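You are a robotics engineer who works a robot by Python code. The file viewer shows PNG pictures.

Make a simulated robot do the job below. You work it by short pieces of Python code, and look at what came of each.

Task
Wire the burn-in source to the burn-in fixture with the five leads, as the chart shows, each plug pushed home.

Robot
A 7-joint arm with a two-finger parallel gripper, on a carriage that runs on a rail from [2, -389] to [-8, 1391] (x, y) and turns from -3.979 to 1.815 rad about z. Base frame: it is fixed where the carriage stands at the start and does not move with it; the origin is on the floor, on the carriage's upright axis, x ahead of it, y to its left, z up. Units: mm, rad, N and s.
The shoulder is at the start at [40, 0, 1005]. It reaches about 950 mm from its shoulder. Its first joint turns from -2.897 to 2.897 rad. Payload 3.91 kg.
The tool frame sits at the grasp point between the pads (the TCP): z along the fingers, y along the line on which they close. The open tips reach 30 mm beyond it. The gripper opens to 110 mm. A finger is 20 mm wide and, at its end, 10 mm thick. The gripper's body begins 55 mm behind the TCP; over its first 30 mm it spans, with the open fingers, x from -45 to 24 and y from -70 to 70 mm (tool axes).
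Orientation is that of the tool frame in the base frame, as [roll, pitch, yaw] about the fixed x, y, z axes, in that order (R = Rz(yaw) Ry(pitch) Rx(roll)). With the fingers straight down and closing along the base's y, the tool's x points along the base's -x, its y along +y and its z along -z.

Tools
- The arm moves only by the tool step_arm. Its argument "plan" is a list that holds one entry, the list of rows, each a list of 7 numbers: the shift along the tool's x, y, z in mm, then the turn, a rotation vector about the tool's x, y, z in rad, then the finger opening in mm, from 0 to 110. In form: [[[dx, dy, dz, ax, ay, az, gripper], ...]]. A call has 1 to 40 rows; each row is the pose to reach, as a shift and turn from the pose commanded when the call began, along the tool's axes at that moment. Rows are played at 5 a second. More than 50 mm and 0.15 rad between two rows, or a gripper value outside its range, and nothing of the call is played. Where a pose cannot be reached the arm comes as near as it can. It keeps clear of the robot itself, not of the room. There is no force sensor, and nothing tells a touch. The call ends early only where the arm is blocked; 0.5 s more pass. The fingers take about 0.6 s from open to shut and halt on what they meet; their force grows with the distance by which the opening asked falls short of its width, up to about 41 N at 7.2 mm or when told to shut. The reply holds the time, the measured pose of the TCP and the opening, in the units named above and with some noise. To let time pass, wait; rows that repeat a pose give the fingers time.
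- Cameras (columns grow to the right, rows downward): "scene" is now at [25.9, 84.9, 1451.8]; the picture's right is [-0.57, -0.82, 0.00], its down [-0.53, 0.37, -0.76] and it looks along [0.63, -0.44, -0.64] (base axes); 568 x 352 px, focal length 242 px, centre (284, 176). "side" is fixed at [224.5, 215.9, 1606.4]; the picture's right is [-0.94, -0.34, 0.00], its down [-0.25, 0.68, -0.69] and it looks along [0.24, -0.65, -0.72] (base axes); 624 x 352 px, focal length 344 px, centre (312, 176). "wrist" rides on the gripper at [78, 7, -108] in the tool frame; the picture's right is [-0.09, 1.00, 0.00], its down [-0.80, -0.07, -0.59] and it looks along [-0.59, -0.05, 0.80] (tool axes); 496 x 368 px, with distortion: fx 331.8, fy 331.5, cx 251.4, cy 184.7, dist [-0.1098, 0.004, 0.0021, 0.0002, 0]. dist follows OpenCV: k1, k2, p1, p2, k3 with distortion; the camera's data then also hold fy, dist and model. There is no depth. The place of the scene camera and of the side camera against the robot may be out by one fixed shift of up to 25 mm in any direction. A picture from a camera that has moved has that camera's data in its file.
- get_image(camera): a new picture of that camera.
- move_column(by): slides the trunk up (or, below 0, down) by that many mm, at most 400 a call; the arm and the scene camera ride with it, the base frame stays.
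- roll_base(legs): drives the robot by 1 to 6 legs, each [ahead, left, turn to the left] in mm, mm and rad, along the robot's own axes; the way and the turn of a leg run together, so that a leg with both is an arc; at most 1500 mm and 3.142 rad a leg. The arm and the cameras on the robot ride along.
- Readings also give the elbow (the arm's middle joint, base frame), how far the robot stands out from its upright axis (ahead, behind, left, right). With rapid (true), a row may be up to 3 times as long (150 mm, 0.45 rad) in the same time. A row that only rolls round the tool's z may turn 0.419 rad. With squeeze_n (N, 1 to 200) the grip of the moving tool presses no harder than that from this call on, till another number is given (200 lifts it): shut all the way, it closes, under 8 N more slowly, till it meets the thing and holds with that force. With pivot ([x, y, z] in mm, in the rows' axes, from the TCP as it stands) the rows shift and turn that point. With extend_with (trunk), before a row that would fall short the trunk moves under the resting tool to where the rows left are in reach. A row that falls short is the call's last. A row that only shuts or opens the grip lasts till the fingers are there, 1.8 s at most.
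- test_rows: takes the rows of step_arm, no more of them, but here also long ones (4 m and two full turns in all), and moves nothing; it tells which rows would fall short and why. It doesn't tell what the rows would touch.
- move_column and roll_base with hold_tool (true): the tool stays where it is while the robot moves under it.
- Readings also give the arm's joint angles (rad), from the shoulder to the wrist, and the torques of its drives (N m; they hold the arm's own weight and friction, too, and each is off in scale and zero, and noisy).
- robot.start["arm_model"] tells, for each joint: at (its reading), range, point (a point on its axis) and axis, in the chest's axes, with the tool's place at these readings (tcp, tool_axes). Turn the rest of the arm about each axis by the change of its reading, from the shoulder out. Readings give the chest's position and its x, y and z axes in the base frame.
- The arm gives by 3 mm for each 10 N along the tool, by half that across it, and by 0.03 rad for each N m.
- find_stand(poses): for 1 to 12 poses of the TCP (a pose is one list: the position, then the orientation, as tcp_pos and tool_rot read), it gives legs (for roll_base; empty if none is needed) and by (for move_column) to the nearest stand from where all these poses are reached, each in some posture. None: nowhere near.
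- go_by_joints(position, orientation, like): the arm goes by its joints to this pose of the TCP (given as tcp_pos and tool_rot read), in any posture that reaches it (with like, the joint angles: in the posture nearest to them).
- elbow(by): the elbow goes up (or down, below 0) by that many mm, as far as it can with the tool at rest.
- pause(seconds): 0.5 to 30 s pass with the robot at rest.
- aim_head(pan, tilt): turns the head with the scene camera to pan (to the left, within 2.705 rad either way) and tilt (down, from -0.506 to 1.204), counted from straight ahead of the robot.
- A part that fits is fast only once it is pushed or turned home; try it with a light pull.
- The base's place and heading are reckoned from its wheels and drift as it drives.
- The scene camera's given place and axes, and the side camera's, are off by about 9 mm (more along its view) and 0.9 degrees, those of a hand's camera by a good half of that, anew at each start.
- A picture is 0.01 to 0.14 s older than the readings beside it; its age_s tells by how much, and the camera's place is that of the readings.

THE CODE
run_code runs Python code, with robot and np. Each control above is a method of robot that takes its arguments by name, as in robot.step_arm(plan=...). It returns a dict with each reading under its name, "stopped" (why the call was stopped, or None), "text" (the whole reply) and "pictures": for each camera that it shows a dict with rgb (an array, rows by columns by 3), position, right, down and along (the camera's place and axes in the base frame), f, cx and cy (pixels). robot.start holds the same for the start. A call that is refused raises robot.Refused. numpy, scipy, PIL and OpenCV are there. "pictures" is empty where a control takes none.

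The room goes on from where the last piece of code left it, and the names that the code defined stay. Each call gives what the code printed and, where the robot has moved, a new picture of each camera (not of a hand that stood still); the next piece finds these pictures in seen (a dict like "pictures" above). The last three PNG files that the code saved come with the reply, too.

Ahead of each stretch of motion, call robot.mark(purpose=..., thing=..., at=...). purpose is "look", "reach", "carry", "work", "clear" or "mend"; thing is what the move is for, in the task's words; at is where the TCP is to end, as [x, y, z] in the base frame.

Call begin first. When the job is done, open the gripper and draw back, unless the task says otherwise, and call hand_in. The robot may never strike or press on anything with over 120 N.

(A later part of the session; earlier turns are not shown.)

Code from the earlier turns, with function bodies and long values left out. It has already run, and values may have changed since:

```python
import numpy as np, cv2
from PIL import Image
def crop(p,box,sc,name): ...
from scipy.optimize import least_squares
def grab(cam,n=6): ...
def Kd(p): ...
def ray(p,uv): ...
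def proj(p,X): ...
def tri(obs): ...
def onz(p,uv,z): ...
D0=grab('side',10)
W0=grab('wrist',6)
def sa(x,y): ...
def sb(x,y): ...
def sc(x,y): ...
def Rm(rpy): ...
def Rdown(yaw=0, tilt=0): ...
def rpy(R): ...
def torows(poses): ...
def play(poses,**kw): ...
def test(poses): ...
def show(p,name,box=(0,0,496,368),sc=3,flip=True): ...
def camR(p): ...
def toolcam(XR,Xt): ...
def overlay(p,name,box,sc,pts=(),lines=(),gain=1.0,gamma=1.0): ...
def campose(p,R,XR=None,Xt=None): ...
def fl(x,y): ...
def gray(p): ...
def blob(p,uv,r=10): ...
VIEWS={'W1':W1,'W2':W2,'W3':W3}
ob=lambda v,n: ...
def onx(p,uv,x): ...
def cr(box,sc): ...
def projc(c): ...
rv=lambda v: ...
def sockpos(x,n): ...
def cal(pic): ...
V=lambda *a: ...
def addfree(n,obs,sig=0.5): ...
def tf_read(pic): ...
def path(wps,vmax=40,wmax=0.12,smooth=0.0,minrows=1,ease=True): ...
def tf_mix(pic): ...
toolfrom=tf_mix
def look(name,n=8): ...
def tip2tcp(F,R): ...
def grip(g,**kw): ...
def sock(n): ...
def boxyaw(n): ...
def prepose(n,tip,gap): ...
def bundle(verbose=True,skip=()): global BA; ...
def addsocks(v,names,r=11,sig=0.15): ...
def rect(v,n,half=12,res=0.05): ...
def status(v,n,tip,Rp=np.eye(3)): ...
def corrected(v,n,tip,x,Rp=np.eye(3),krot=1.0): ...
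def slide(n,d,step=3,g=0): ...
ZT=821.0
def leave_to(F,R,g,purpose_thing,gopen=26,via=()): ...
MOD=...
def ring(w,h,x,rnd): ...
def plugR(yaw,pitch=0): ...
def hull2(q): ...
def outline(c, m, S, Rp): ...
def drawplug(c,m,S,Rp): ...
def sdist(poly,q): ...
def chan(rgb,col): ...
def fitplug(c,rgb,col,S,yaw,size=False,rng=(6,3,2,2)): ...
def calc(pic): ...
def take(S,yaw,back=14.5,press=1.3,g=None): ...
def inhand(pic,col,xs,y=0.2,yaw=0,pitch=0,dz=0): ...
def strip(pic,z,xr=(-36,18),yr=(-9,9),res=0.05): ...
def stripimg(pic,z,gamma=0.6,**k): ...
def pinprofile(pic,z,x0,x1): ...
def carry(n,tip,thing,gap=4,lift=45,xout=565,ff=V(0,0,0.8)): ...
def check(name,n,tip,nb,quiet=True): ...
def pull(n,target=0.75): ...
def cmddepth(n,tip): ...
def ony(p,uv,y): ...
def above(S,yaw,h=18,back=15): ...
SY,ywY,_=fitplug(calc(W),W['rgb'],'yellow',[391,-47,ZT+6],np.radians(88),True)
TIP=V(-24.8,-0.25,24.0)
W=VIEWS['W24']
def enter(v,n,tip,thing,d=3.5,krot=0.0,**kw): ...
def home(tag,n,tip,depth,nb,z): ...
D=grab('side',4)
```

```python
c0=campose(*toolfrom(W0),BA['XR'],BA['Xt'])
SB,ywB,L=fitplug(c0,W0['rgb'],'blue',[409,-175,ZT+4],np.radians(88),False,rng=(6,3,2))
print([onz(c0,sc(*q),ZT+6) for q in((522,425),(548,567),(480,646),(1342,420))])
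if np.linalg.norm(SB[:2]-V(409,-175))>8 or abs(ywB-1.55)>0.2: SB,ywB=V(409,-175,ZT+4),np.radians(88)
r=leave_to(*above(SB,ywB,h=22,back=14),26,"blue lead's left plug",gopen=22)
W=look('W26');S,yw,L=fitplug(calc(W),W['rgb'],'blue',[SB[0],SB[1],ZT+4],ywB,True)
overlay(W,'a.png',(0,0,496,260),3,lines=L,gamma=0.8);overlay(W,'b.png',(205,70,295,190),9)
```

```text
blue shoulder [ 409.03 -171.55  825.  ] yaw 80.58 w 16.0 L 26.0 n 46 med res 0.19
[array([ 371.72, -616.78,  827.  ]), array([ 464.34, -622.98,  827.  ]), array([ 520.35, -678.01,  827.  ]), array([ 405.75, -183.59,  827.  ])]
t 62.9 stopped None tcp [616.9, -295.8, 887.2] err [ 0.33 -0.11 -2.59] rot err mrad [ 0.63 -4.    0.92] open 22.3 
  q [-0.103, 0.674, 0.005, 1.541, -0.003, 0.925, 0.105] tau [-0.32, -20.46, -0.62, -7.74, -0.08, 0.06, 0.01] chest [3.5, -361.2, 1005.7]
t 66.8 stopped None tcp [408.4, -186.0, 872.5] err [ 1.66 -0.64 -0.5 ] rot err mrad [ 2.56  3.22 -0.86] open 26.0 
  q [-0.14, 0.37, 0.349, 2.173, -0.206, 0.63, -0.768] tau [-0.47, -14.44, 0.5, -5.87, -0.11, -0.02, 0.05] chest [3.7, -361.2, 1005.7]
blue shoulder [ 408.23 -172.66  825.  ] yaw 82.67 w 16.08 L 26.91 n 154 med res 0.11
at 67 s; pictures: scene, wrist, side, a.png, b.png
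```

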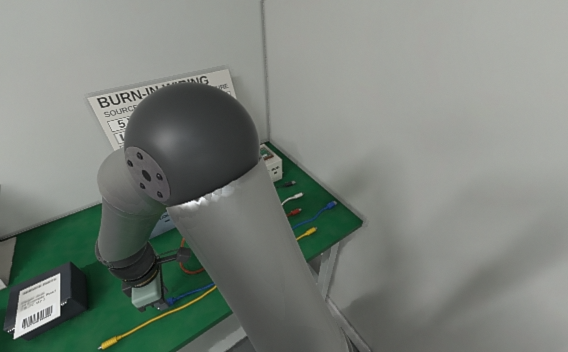

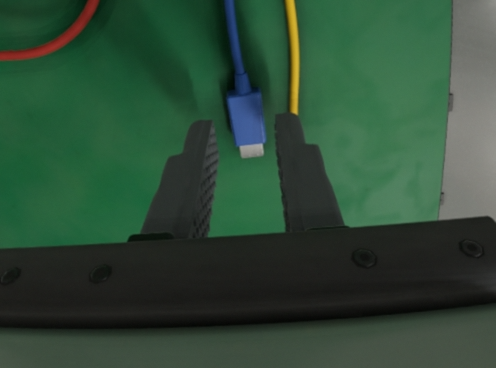

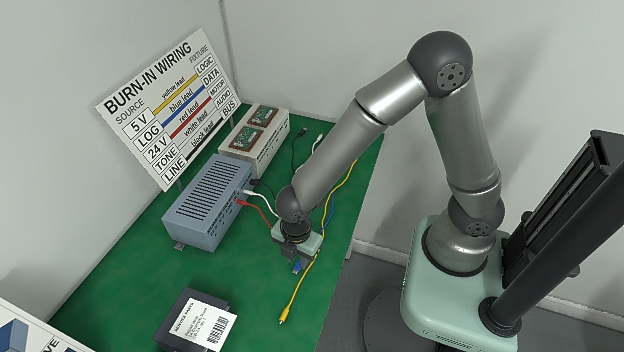

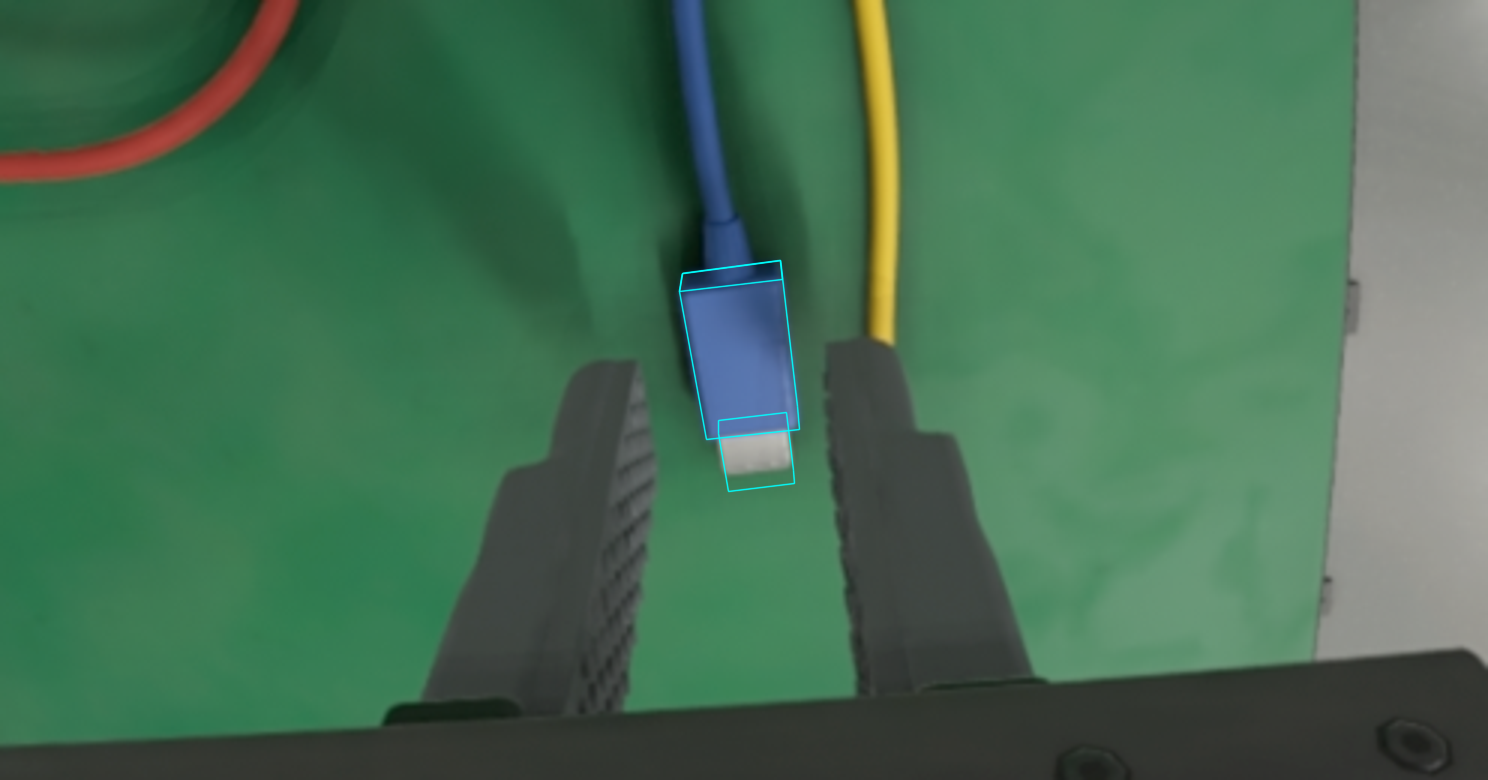

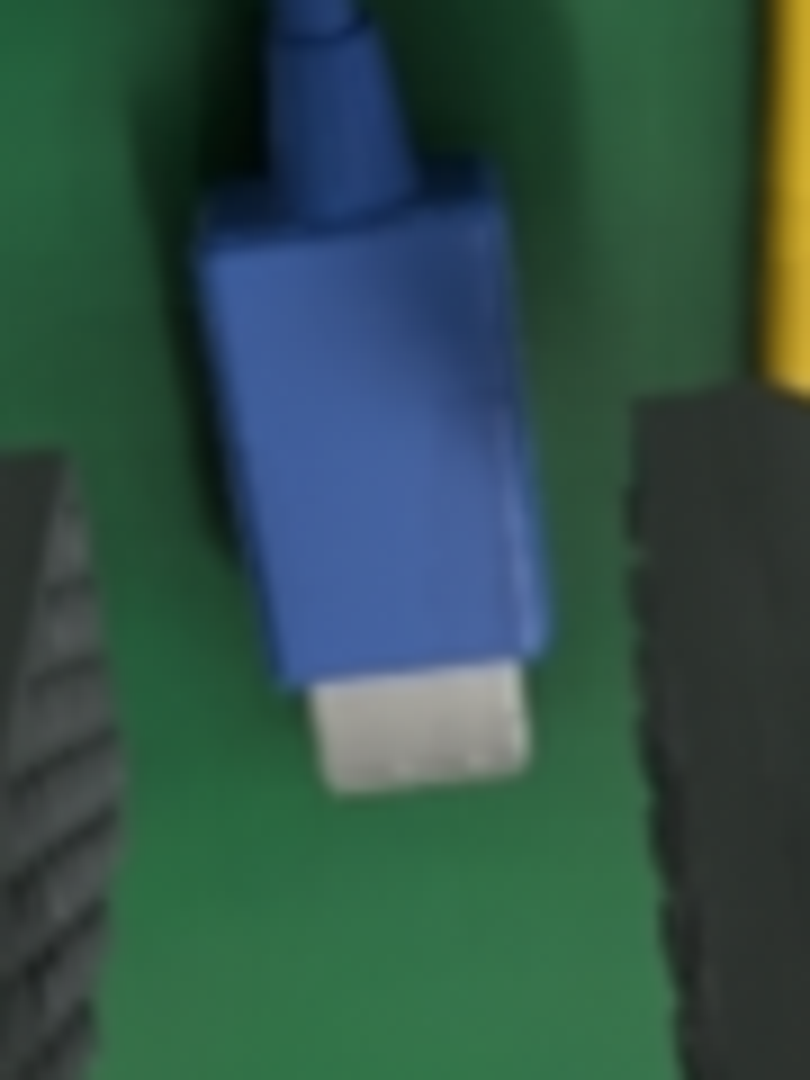

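```python
MOD['blue'].update(pl=9,L=26.5)
r=take(S,yw,back=14.5,g=22)
W=look('W27');L,TIP=inhand(W,'blue',-14.5,y=0)
a=overlay(W,None,(210,95,290,203),10,lines=L,gamma=0.6);b=overlay(W,None,(210,95,290,203),10,gamma=0.5)
Image.fromarray(np.hstack([a,b])).save('a.png');Image.fromarray(stripimg(W,23.75)).save('b.png')
```

```text
t 67.9 stopped None tcp [406.0, -188.0, 849.5] err [-0.38 -0.96 -0.2 ] rot err mrad [ 1.2   1.45 -4.25] open 22.2 
  q [-0.148, 0.417, 0.333, 2.189, -0.243, 0.571, -0.773] tau [-0.84, -12.93, 0.28, -4.34, -0.1, -0.12, 0.04] chest [3.4, -361.3, 1005.8]
t 68.5 stopped None tcp [405.8, -188.0, 849.5] err [-0.58 -0.96 -0.2 ] rot err mrad [-0.78  1.71 -4.25] open 14.8 
  q [-0.15, 0.415, 0.333, 2.19, -0.244, 0.571, -0.771] tau [-0.32, -13.51, 0.16, -5.12, -0.18, -0.14, 0.02] chest [3.4, -361.2, 1005.7]
at 69 s; pictures: scene, wrist, side, a.png, b.png
```

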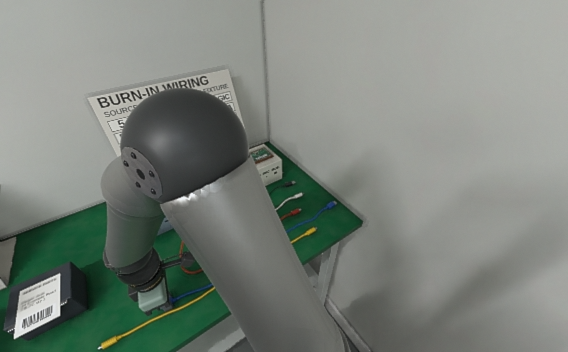

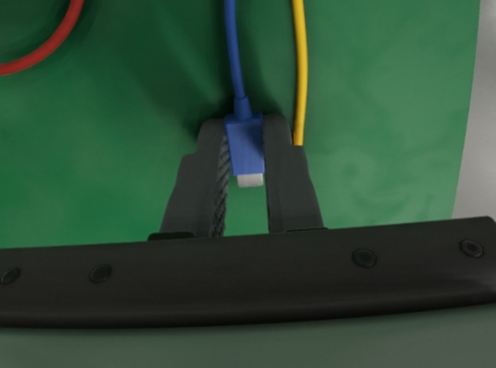

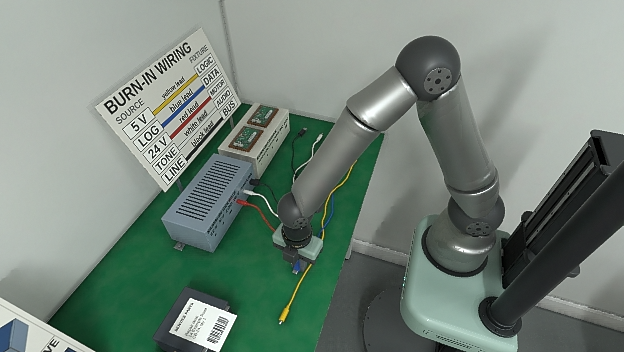

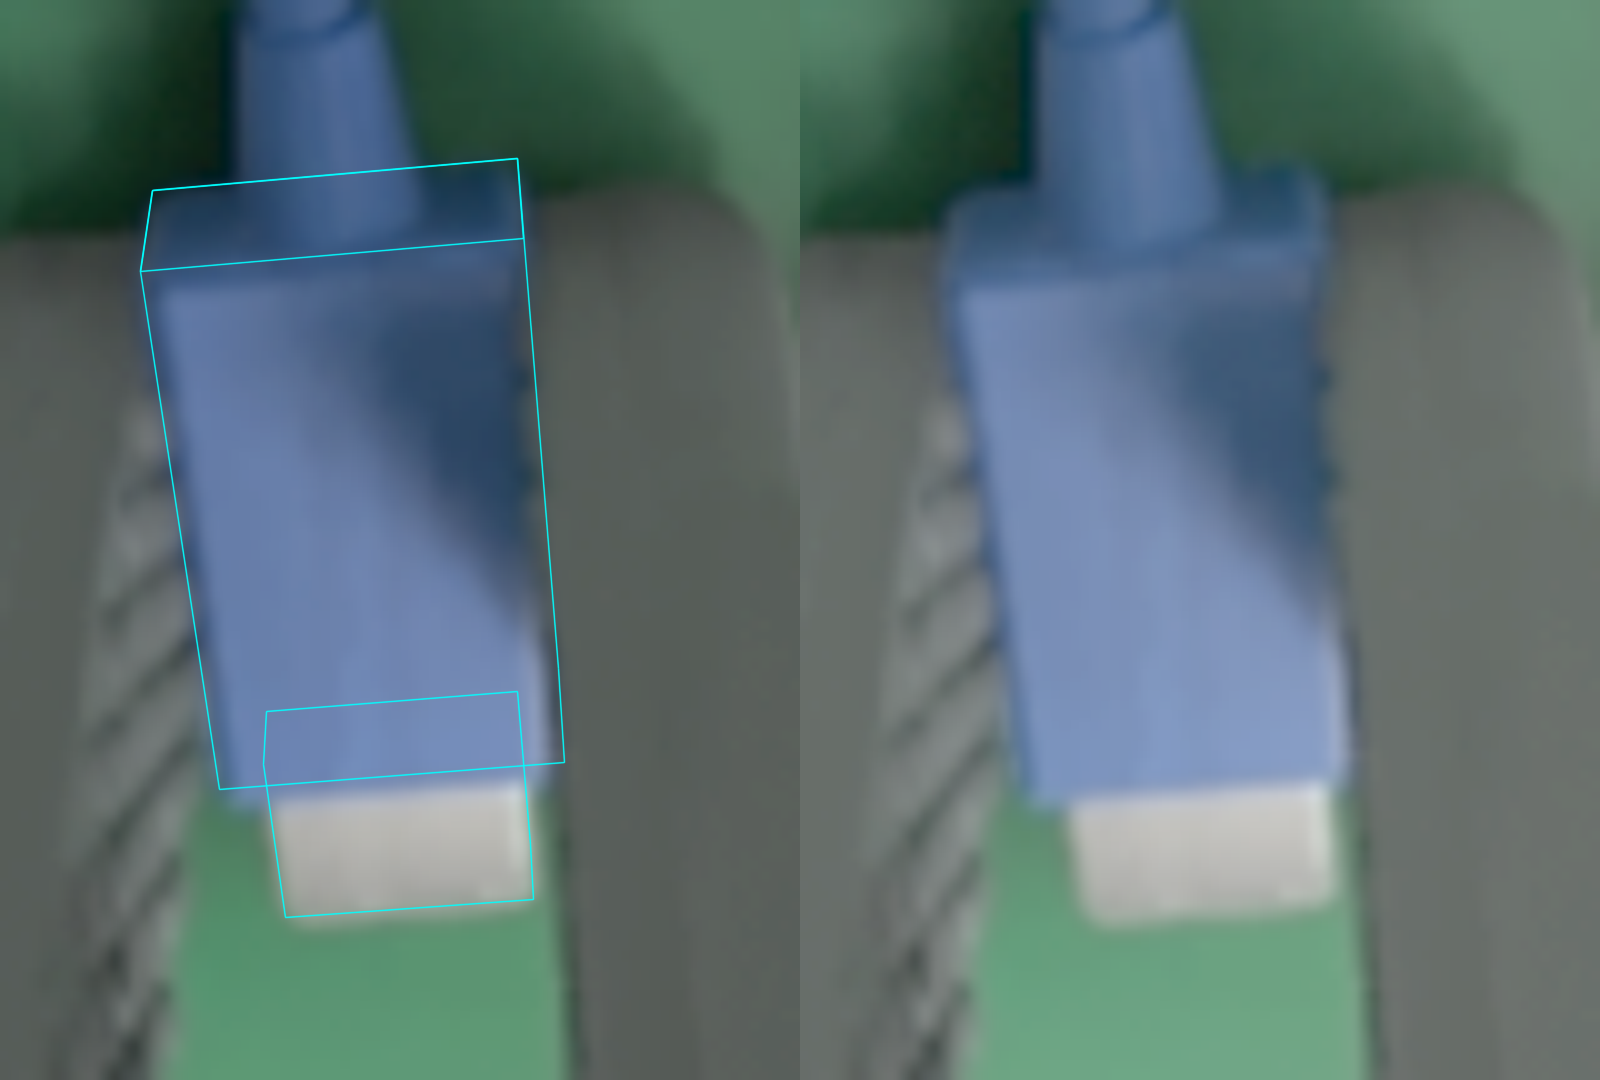

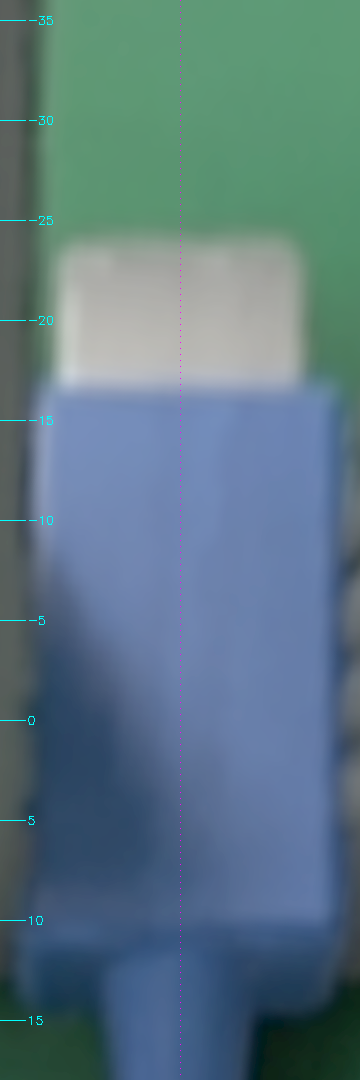

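```python
TIP=V(-24.5,0,25.9)
r=carry('LOG',TIP,"blue lead's plug to LOG",ff=V(0,-0.3,0.9))
e,w=check('W28','LOG',TIP,['5V','12V'],False)
W=VIEWS['W28'];show(W,'a.png',sc=2);Image.fromarray(np.hstack([stripimg(VIEWS['W27'],23.75),stripimg(W,23.75)])).save('b.png')
D=grab('side',4);overlay(D,'c.png',(200,110,380,335),4,gamma=0.8)
```

```text
t 73.0 stopped None tcp [605.1, -255.3, 891.4] err [ 0.24  0.33 -0.29] rot err mrad [ 0.57  4.   -2.15] open 14.8 
  q [-0.173, 0.66, 0.012, 1.555, -0.009, 0.93, 0.183] tau [-0.21, -21.0, -0.64, -7.41, -0.07, -0.09, 0.02] chest [3.6, -361.2, 1005.7]
   5V [332.   184.79] [-0.03  0.48] 69.6
   12V [411.55 179.08] [-0.09  0.66] 66.1
cost 61.3 dof 188 Xt [  72.13    8.68 -103.93] +- [0.49 0.18 0.41] rot [-2.9  -8.25  0.78] gap 0.82
src [ 633.52 -275.11  864.91] 7.6 fix [ 635.75 -555.05  864.92] 9.0 pitch 40.004 0.042
W28 [-0.24  0.   -0.05] [-0.3   0.03  0.48] [('5V', (-0.01, 0.06)), ('12V', (0.01, -0.07))]

tip-socket (in,left,up) [-4.06  0.11  0.06] rot mrad [0.15 3.33 0.23]
at 73 s; pictures: scene, wrist, side, a.png, b.png, c.png
```

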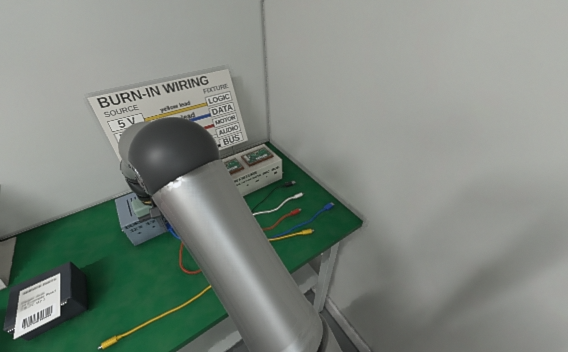

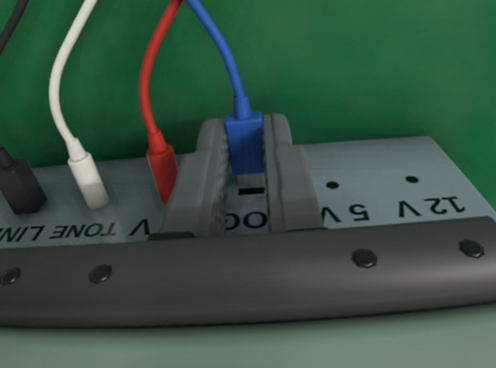

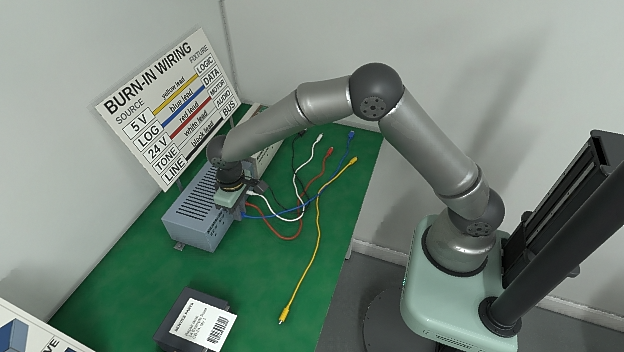

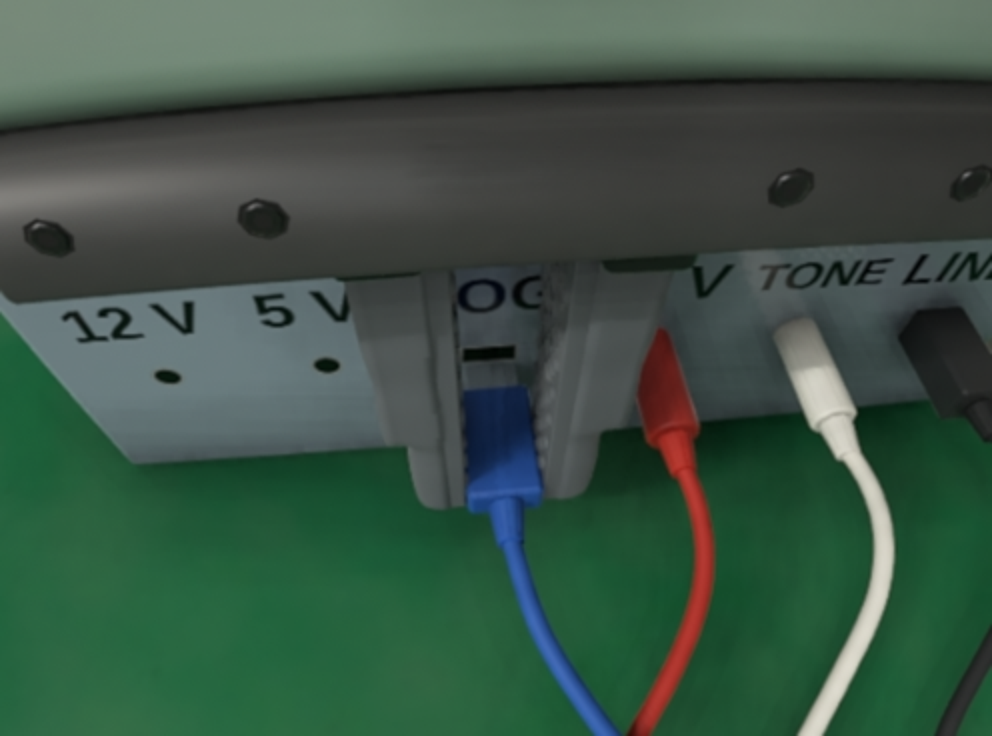

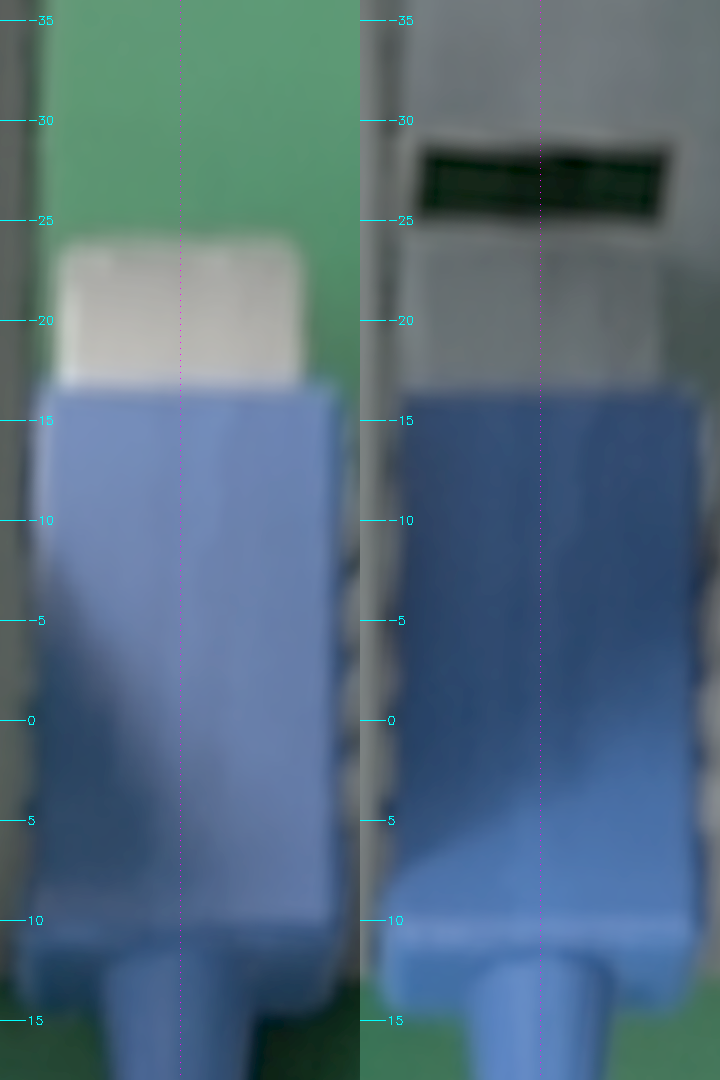

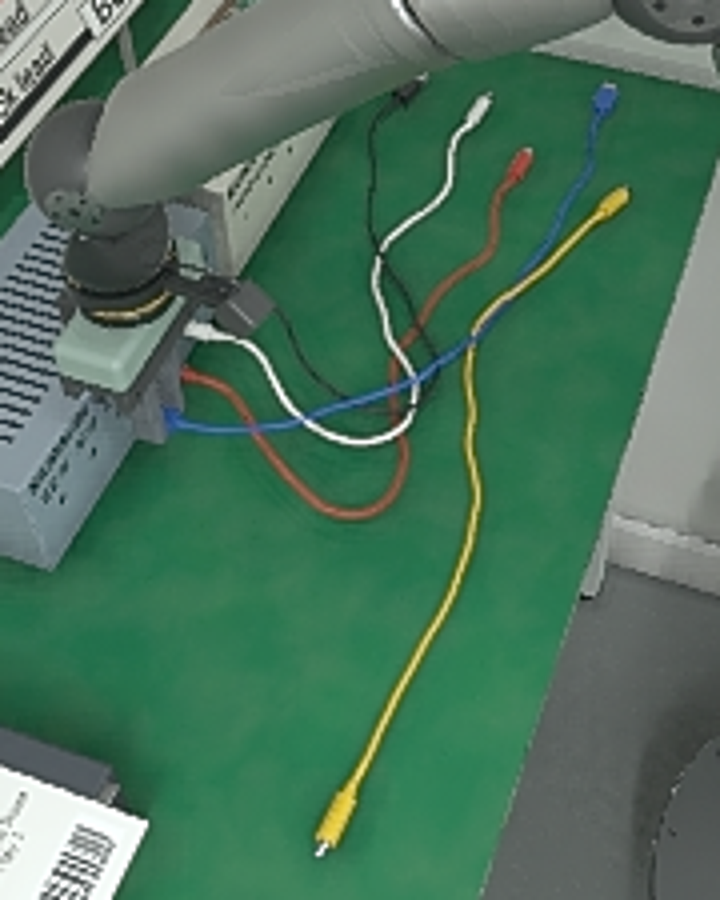

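```python
r=enter('W28','LOG',TIP,"blue lead's plug into LOG")
e,w=check('W29','LOG',TIP,['5V','12V'])
Image.fromarray(np.hstack([stripimg(VIEWS[k],23.75) for k in('W28','W29')])).save('b.png')
```

```text
tip-socket (in,left,up) [-4.06  0.11  0.06] rot mrad [0.15 3.33 0.23]
t 74.1 stopped None tcp [611.8, -256.2, 891.2] err [-0.62 -0.52 -0.43] rot err mrad [-1.67 10.99 -2.14] open 14.8 
  q [-0.171, 0.677, 0.012, 1.524, -0.009, 0.951, 0.182] tau [-0.38, -21.25, -0.45, -9.69, -0.09, -1.07, 0.07] chest [3.3, -361.3, 1005.7]
   res '5V', (-0.04, 0.04)), ('12V', (0.05, -0.05))]
tip-socket (in,left,up) [ 2.07  0.18 -0.09] rot mrad [-1.25  9.44  0.06]
at 74 s; pictures: scene, wrist, side, b.png
```

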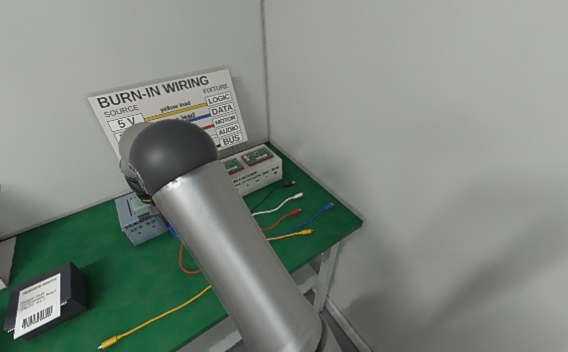

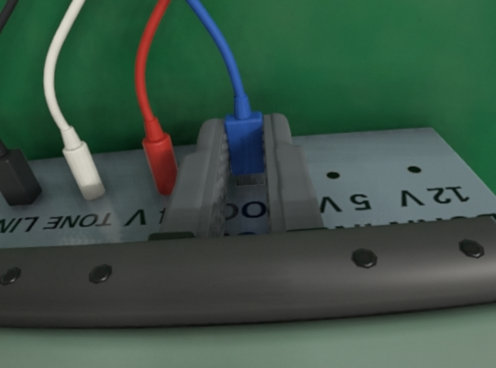

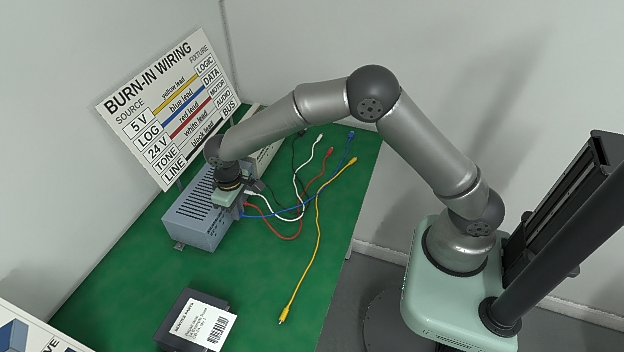

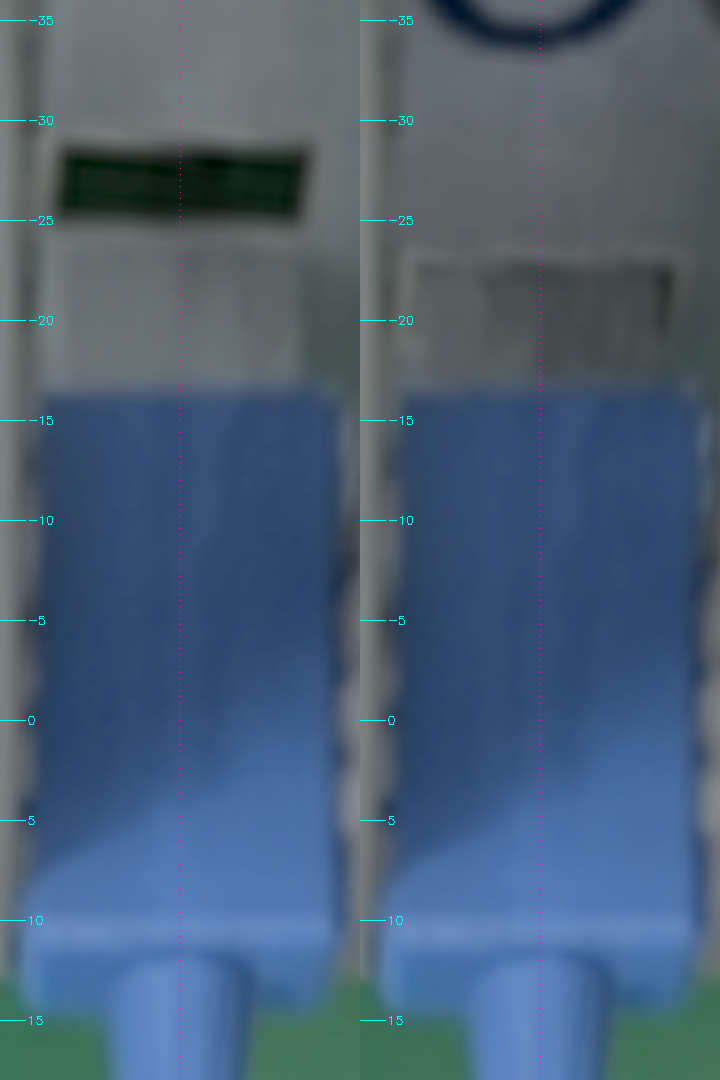

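```python
r=slide('LOG',4,2);e,w=check('W30','LOG',TIP,['5V','12V'])
if e[0]>4.5: home('bluL','LOG',TIP,9.0,['5V','12V'],23.75)
```

```text
t 74.9 stopped None tcp [613.5, -254.8, 890.6] err [-2.92  0.85 -1.03] rot err mrad [ 0.46 16.    0.85] open 14.8 
  q [-0.168, 0.686, 0.012, 1.508, -0.007, 0.963, 0.176] tau [1.24, -21.39, -1.5, -11.53, -0.37, -2.18, -0.01] chest [0.7, -361.4, 1004.7]
   res '5V', (0.01, 0.03)), ('12V', (-0.01, -0.03))]
tip-socket (in,left,up) [ 4.45  0.11 -0.28] rot mrad [ 0.46 15.55  2.94]
at 75 s; pictures: scene, wrist, side
```

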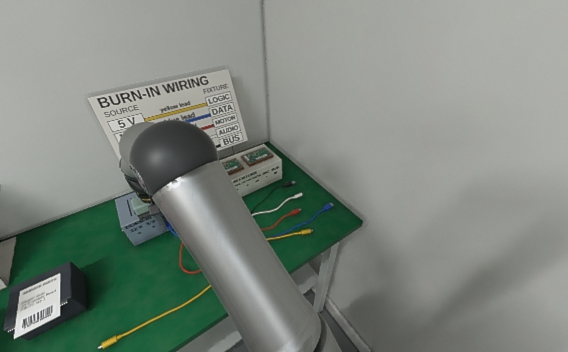

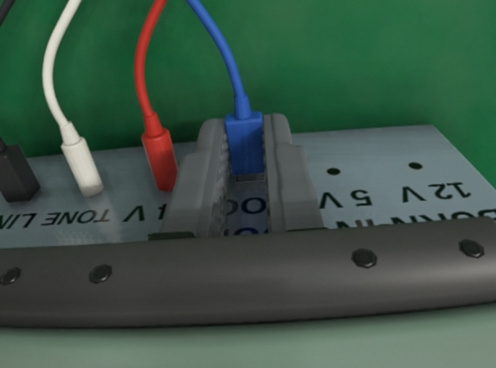

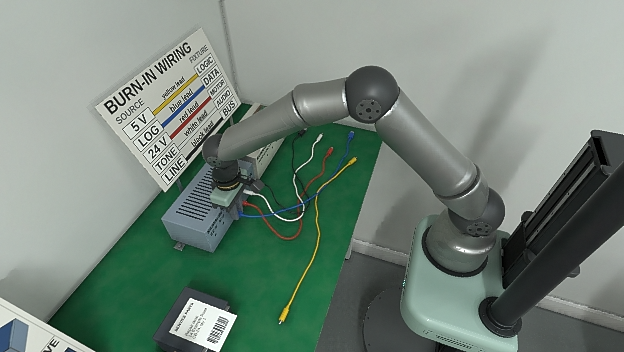

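```python
r=slide('LOG',4,2);e,w=check('W31','LOG',TIP,['5V','12V'])
Image.fromarray(np.hstack([stripimg(VIEWS[k],23.75) for k in('W30','W31')])).save('b.png')
```

```text
t 75.8 stopped None tcp [616.8, -256.0, 891.9] err [-3.62 -0.38  0.27] rot err mrad [ 0.47 15.    0.85] open 14.8 
  q [-0.168, 0.695, 0.012, 1.494, -0.007, 0.969, 0.176] tau [-0.07, -21.6, -1.26, -11.16, -0.28, -2.01, 0.05] chest [0.8, -361.4, 1004.7]
   res '5V', (0.02, 0.02)), ('12V', (-0.02, -0.01))]
tip-socket (in,left,up) [ 8.06 -0.05  0.02] rot mrad [-0.04 13.14  2.32]
at 76 s; pictures: scene, wrist, side, b.png
```

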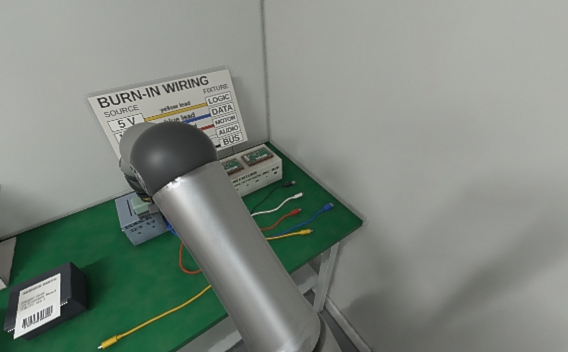

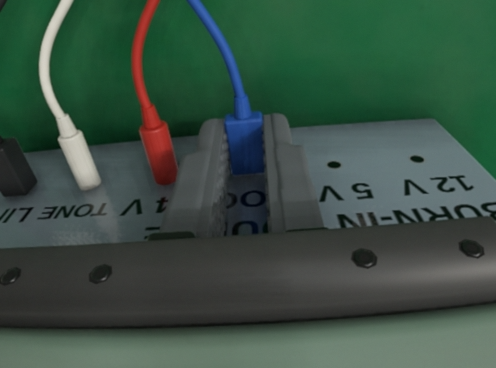

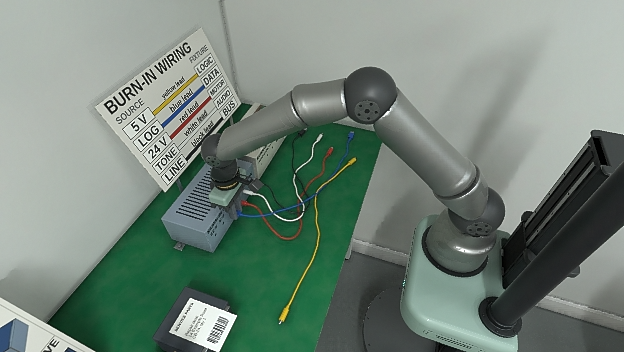

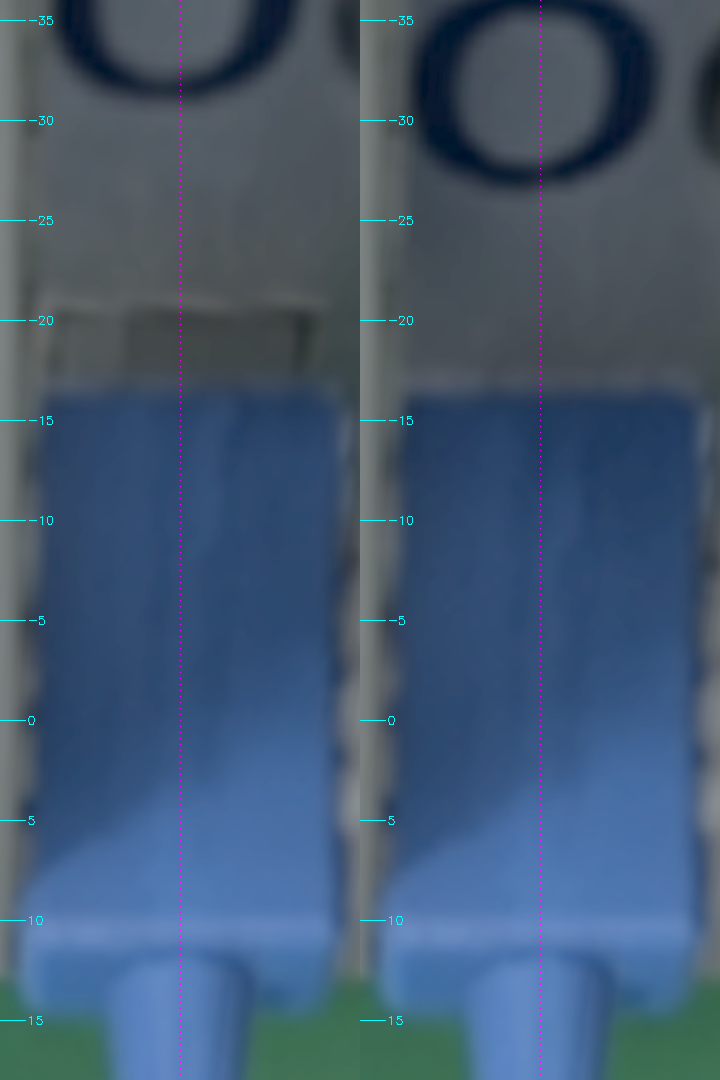

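```python
r=slide('LOG',4,2);e,w=check('W32','LOG',TIP,['5V','12V'])
def seated(v,pairs,name,sc=8,box=None):
    c=BA['cams'][v];L=[]
    for col,n in pairs: L+=drawplug(c,MOD[col],sock(n),plugR(boxyaw(n)))[:1]
    q=np.vstack(L);box=box or (max(0,int(q[:,0].min())-8),int(q[:,1].min())-8,min(496,int(q[:,0].max())+8),int(q[:,1].max())+8)
    return overlay(VIEWS[v],name,box,sc,lines=L,gamma=0.6)
seated('W28',[('red','24V'),('white','TONE'),('black','LINE')],'a.png');seated('W24',[('white','TONE'),('black','LINE')],'c.png',9)
```

```text
t 76.4 stopped None tcp [618.2, -256.4, 891.2] err [-6.22 -0.81 -0.43] rot err mrad [-2.78 23.98 -0.12] open 14.8 
  q [-0.166, 0.703, 0.012, 1.477, -0.005, 0.986, 0.176] tau [1.15, -22.88, -1.79, -14.61, -0.47, -4.27, 0.01] chest [0.2, -361.5, 1004.7]
   res '5V', (-0.0, 0.02)), ('12V', (0.01, -0.01))]
tip-socket (in,left,up) [ 8.99 -0.05 -0.05] rot mrad [-2.11 23.59  0.59]
at 76 s; pictures: scene, wrist, side, a.png, c.png
```

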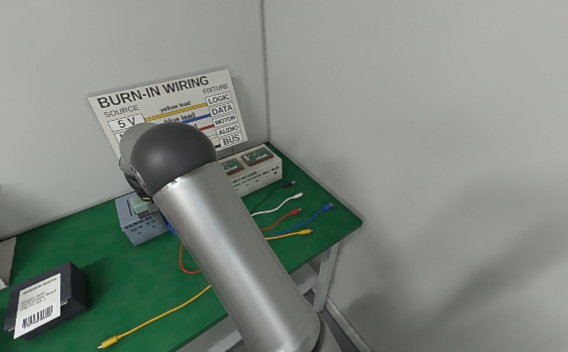

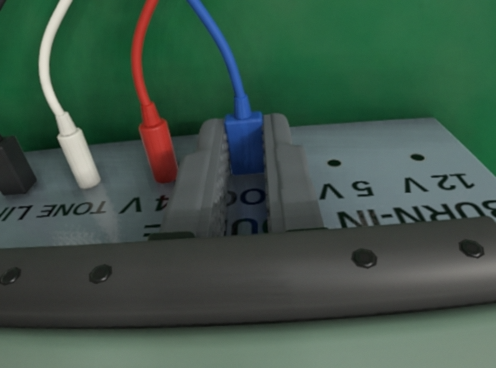

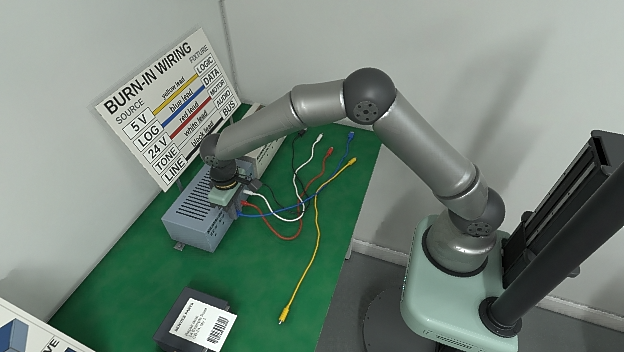

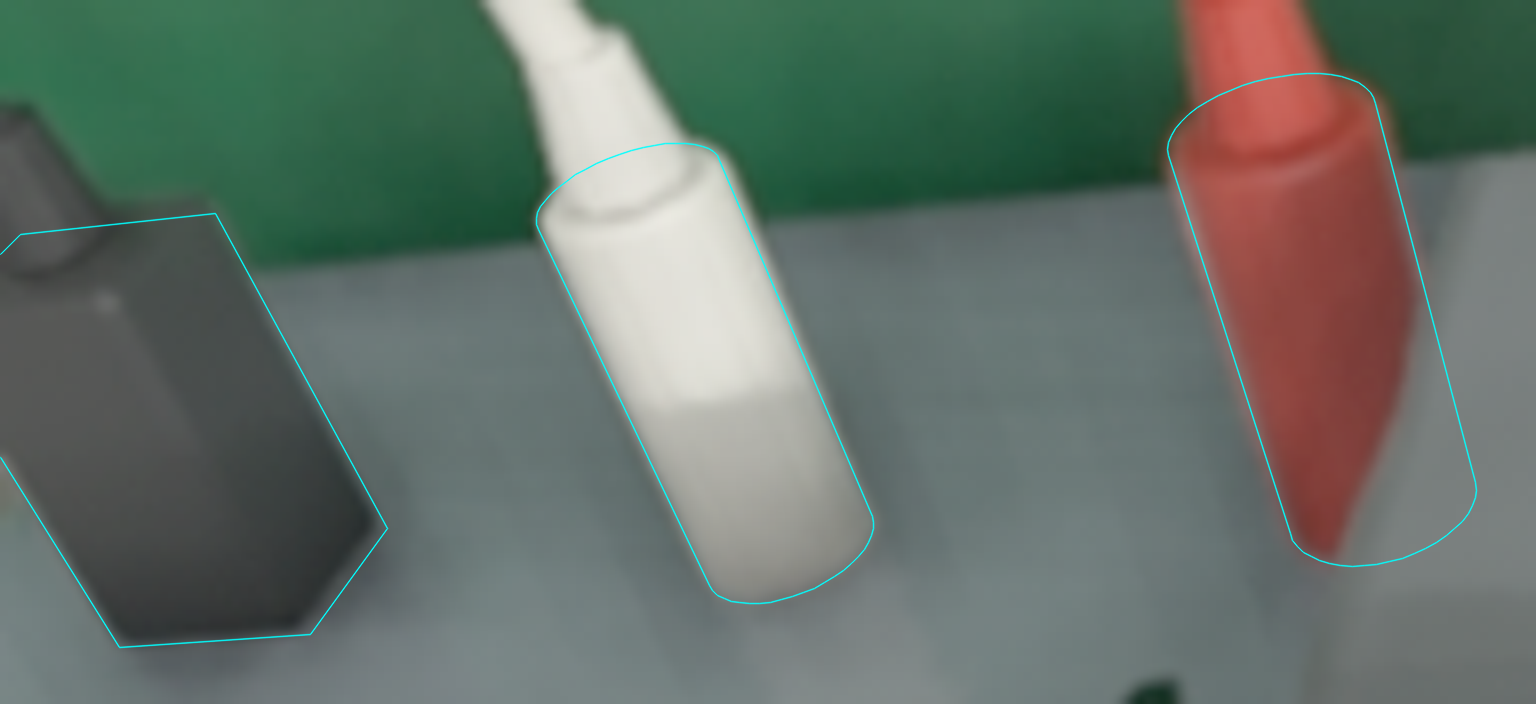

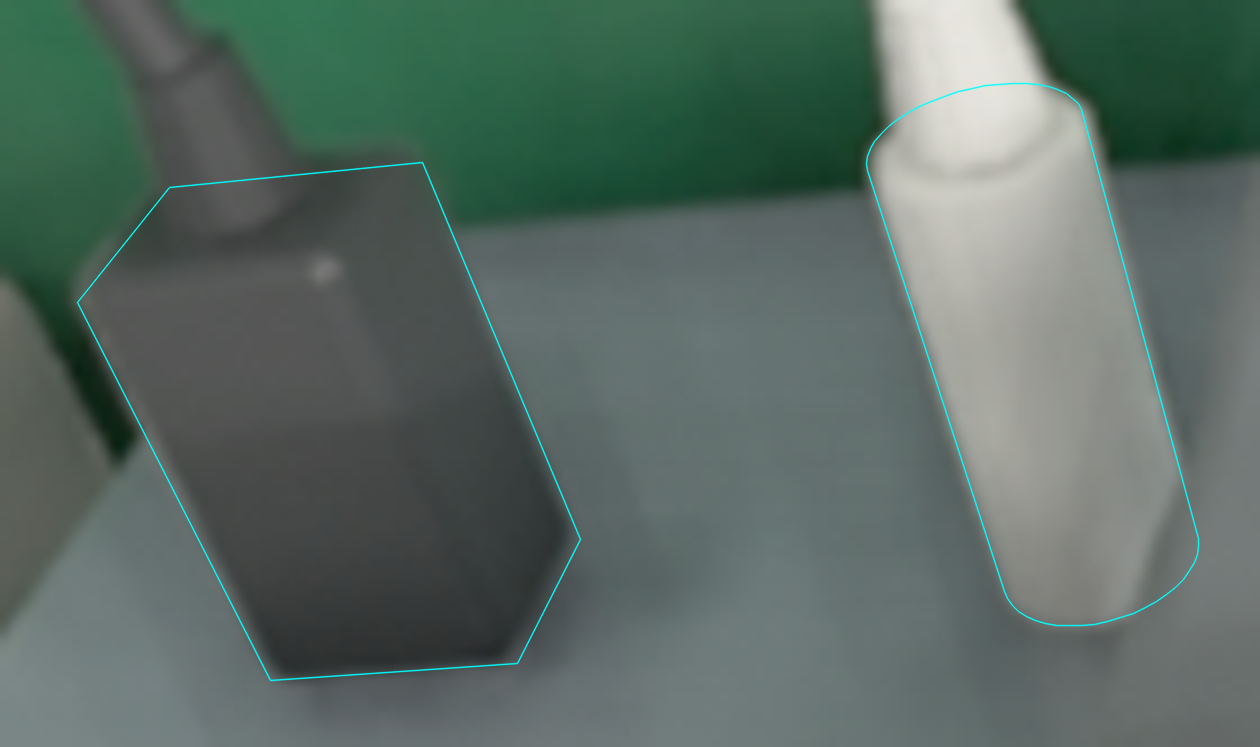

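```python
r=slide('LOG',e[0]-2.2-cmddepth('LOG',TIP),3);e,w=check('W33','LOG',TIP,['5V','12V'])
# correct the side camera by the plugs measured with the wrist camera
PP=np.array([[492.7,-61.5,827],[392.1,-58.7,827],[406.5,-186,825],[557.8,-118.2,826.5],[612,-133,826.5],[371.7,-616.8,827],[464.3,-623,827],[520.4,-678,827],[588,-694,826.5]])
UV=np.array([sb(622,1118),sb(778,1180),sb(835,984),sb(573,1000),sb(510,955),sb(1063,555),sb(959,527),sb(917,470),sb(854,445)])
def sidecam(x):
    R=rv(x[3:])@camR(D0);return dict(position=D0['position']+x[:3],right=R[:,0],down=R[:,1],along=R[:,2],f=D0['f'],cx=D0['cx'],cy=D0['cy'])
s_=least_squares(lambda x:np.r_[(proj(sidecam(x),PP)-UV).ravel()/0.5,x[:3]/15,x[3:]/0.016],np.zeros(6));DC=sidecam(s_.x);print(s_.x,s_.fun[:18]*0.5)
def topview(D,name,z=826,x=(290,680),y=(-810,-10),res=0.6):
    X,Y=np.meshgrid(np.arange(x[1],x[0],-res),np.arange(y[1],y[0],-res),indexing='ij')
    uv=proj(DC,np.stack([X,Y,np.full_like(X,z)],-1).reshape(-1,3)).reshape(*X.shape,2).astype(np.float32)
    im=cv2.remap(D['rgb'],uv[...,0],uv[...,1],cv2.INTER_CUBIC);im=(255*(im/255)**0.7).astype(np.uint8)
    for gx in range(300,681,50):
        i=int((x[1]-gx)/res);im[min(i,len(im)-1),::8]=(255,255,255);cv2.putText(im,str(gx),(2,i-2),0,0.45,(0,255,255),1)
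    for gy in range(-800,0,50):
        j=int((y[1]-gy)/res);im[::8,j]=(255,255,255);cv2.putText(im,str(gy),(j-20,12),0,0.45,(0,255,255),1)
    Image.fromarray(im).save(name)
D=grab('side',6);topview(D,'a.png')
```

```text
t 77.2 stopped None tcp [618.0, -255.5, 890.4] err [ 2.35  0.16 -1.23] rot err mrad [ 0.58  2.   -1.15] open 14.8 
  q [-0.169, 0.686, 0.01, 1.506, -0.009, 0.949, 0.18] tau [-0.54, -21.46, -0.48, -6.4, -0.03, 0.87, -0.05] chest [2.4, -360.9, 1004.7]
   res '5V', (-0.04, 0.06)), ('12V', (0.04, -0.05))]
tip-socket (in,left,up) [ 9.17  0.03 -0.23] rot mrad [ 0.78  1.63 -0.61]
[ 0.71 -0.83 11.27  0.    0.   -0.  ] [ 0.22 -0.25 -0.04 -0.2   0.13  0.07 -0.2   0.27 -0.28  0.11  0.03  0.13  0.1  -0.41  0.27  0.37 -0.2  -0.07]
at 77 s; pictures: scene, wrist, side, a.png
```

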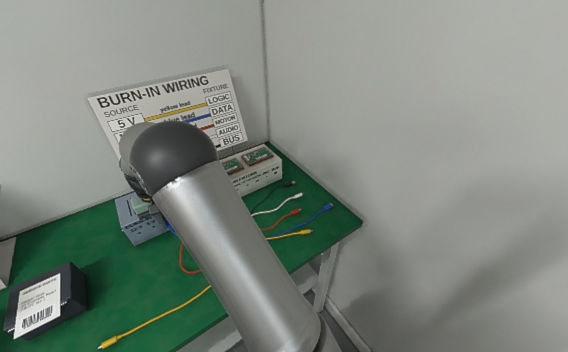

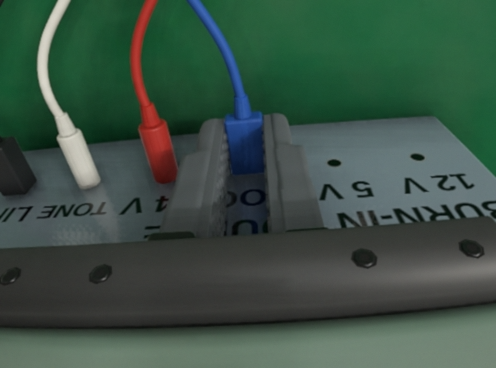

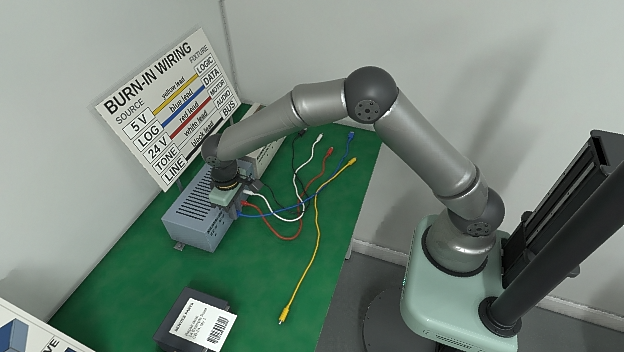

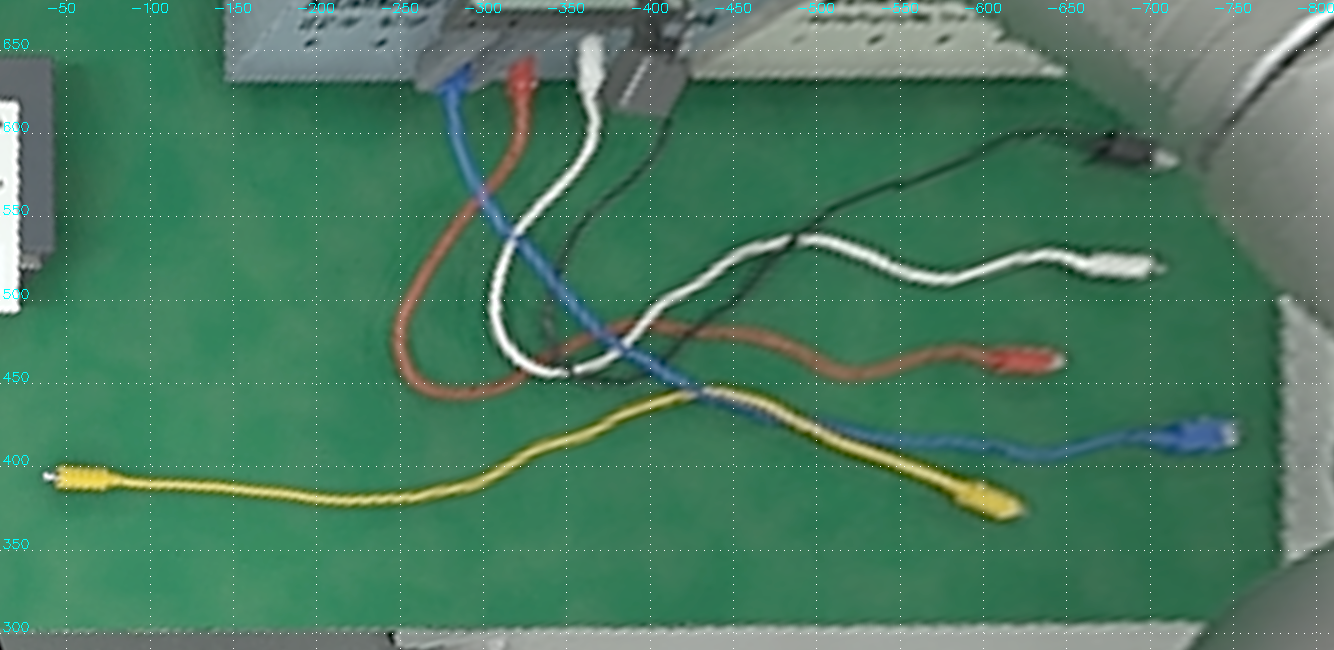

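```python
r=leave_to(*above(SY,ywY),26,"yellow lead's left plug",gopen=25)
W=look('W34');S,yw,L=fitplug(calc(W),W['rgb'],'yellow',[SY[0],SY[1],ZT+6],ywY,True)
overlay(W,'a.png',(130,30,370,230),4,lines=L,gamma=0.8)
```

```text
t 77.8 stopped None tcp [616.7, -255.8, 889.7] err [ 1.05 -0.14 -1.93] rot err mrad [ 0.59  0.   -1.15] open 25.0 
  q [-0.169, 0.684, 0.01, 1.513, -0.009, 0.944, 0.18] tau [-0.29, -20.74, -0.56, -7.78, -0.08, 0.09, -0.02] chest [2.2, -360.9, 1004.8]
t 82.1 stopped None tcp [393.9, -60.9, 868.1] err [ 1.85 -0.79 -0.9 ] rot err mrad [-0.82  3.64  1.87] open 25.0 
  q [-0.382, 0.499, 0.393, 1.986, -0.281, 0.714, -0.571] tau [-0.06, -16.61, 1.24, -5.95, -0.13, 0.08, 0.02] chest [2.2, -360.9, 1004.8]
yellow shoulder [392.58 -44.24 827.  ] yaw 87.54 w 12.12 L 27.72 n 140 med res 0.1
at 82 s; pictures: scene, wrist, side, a.png
```

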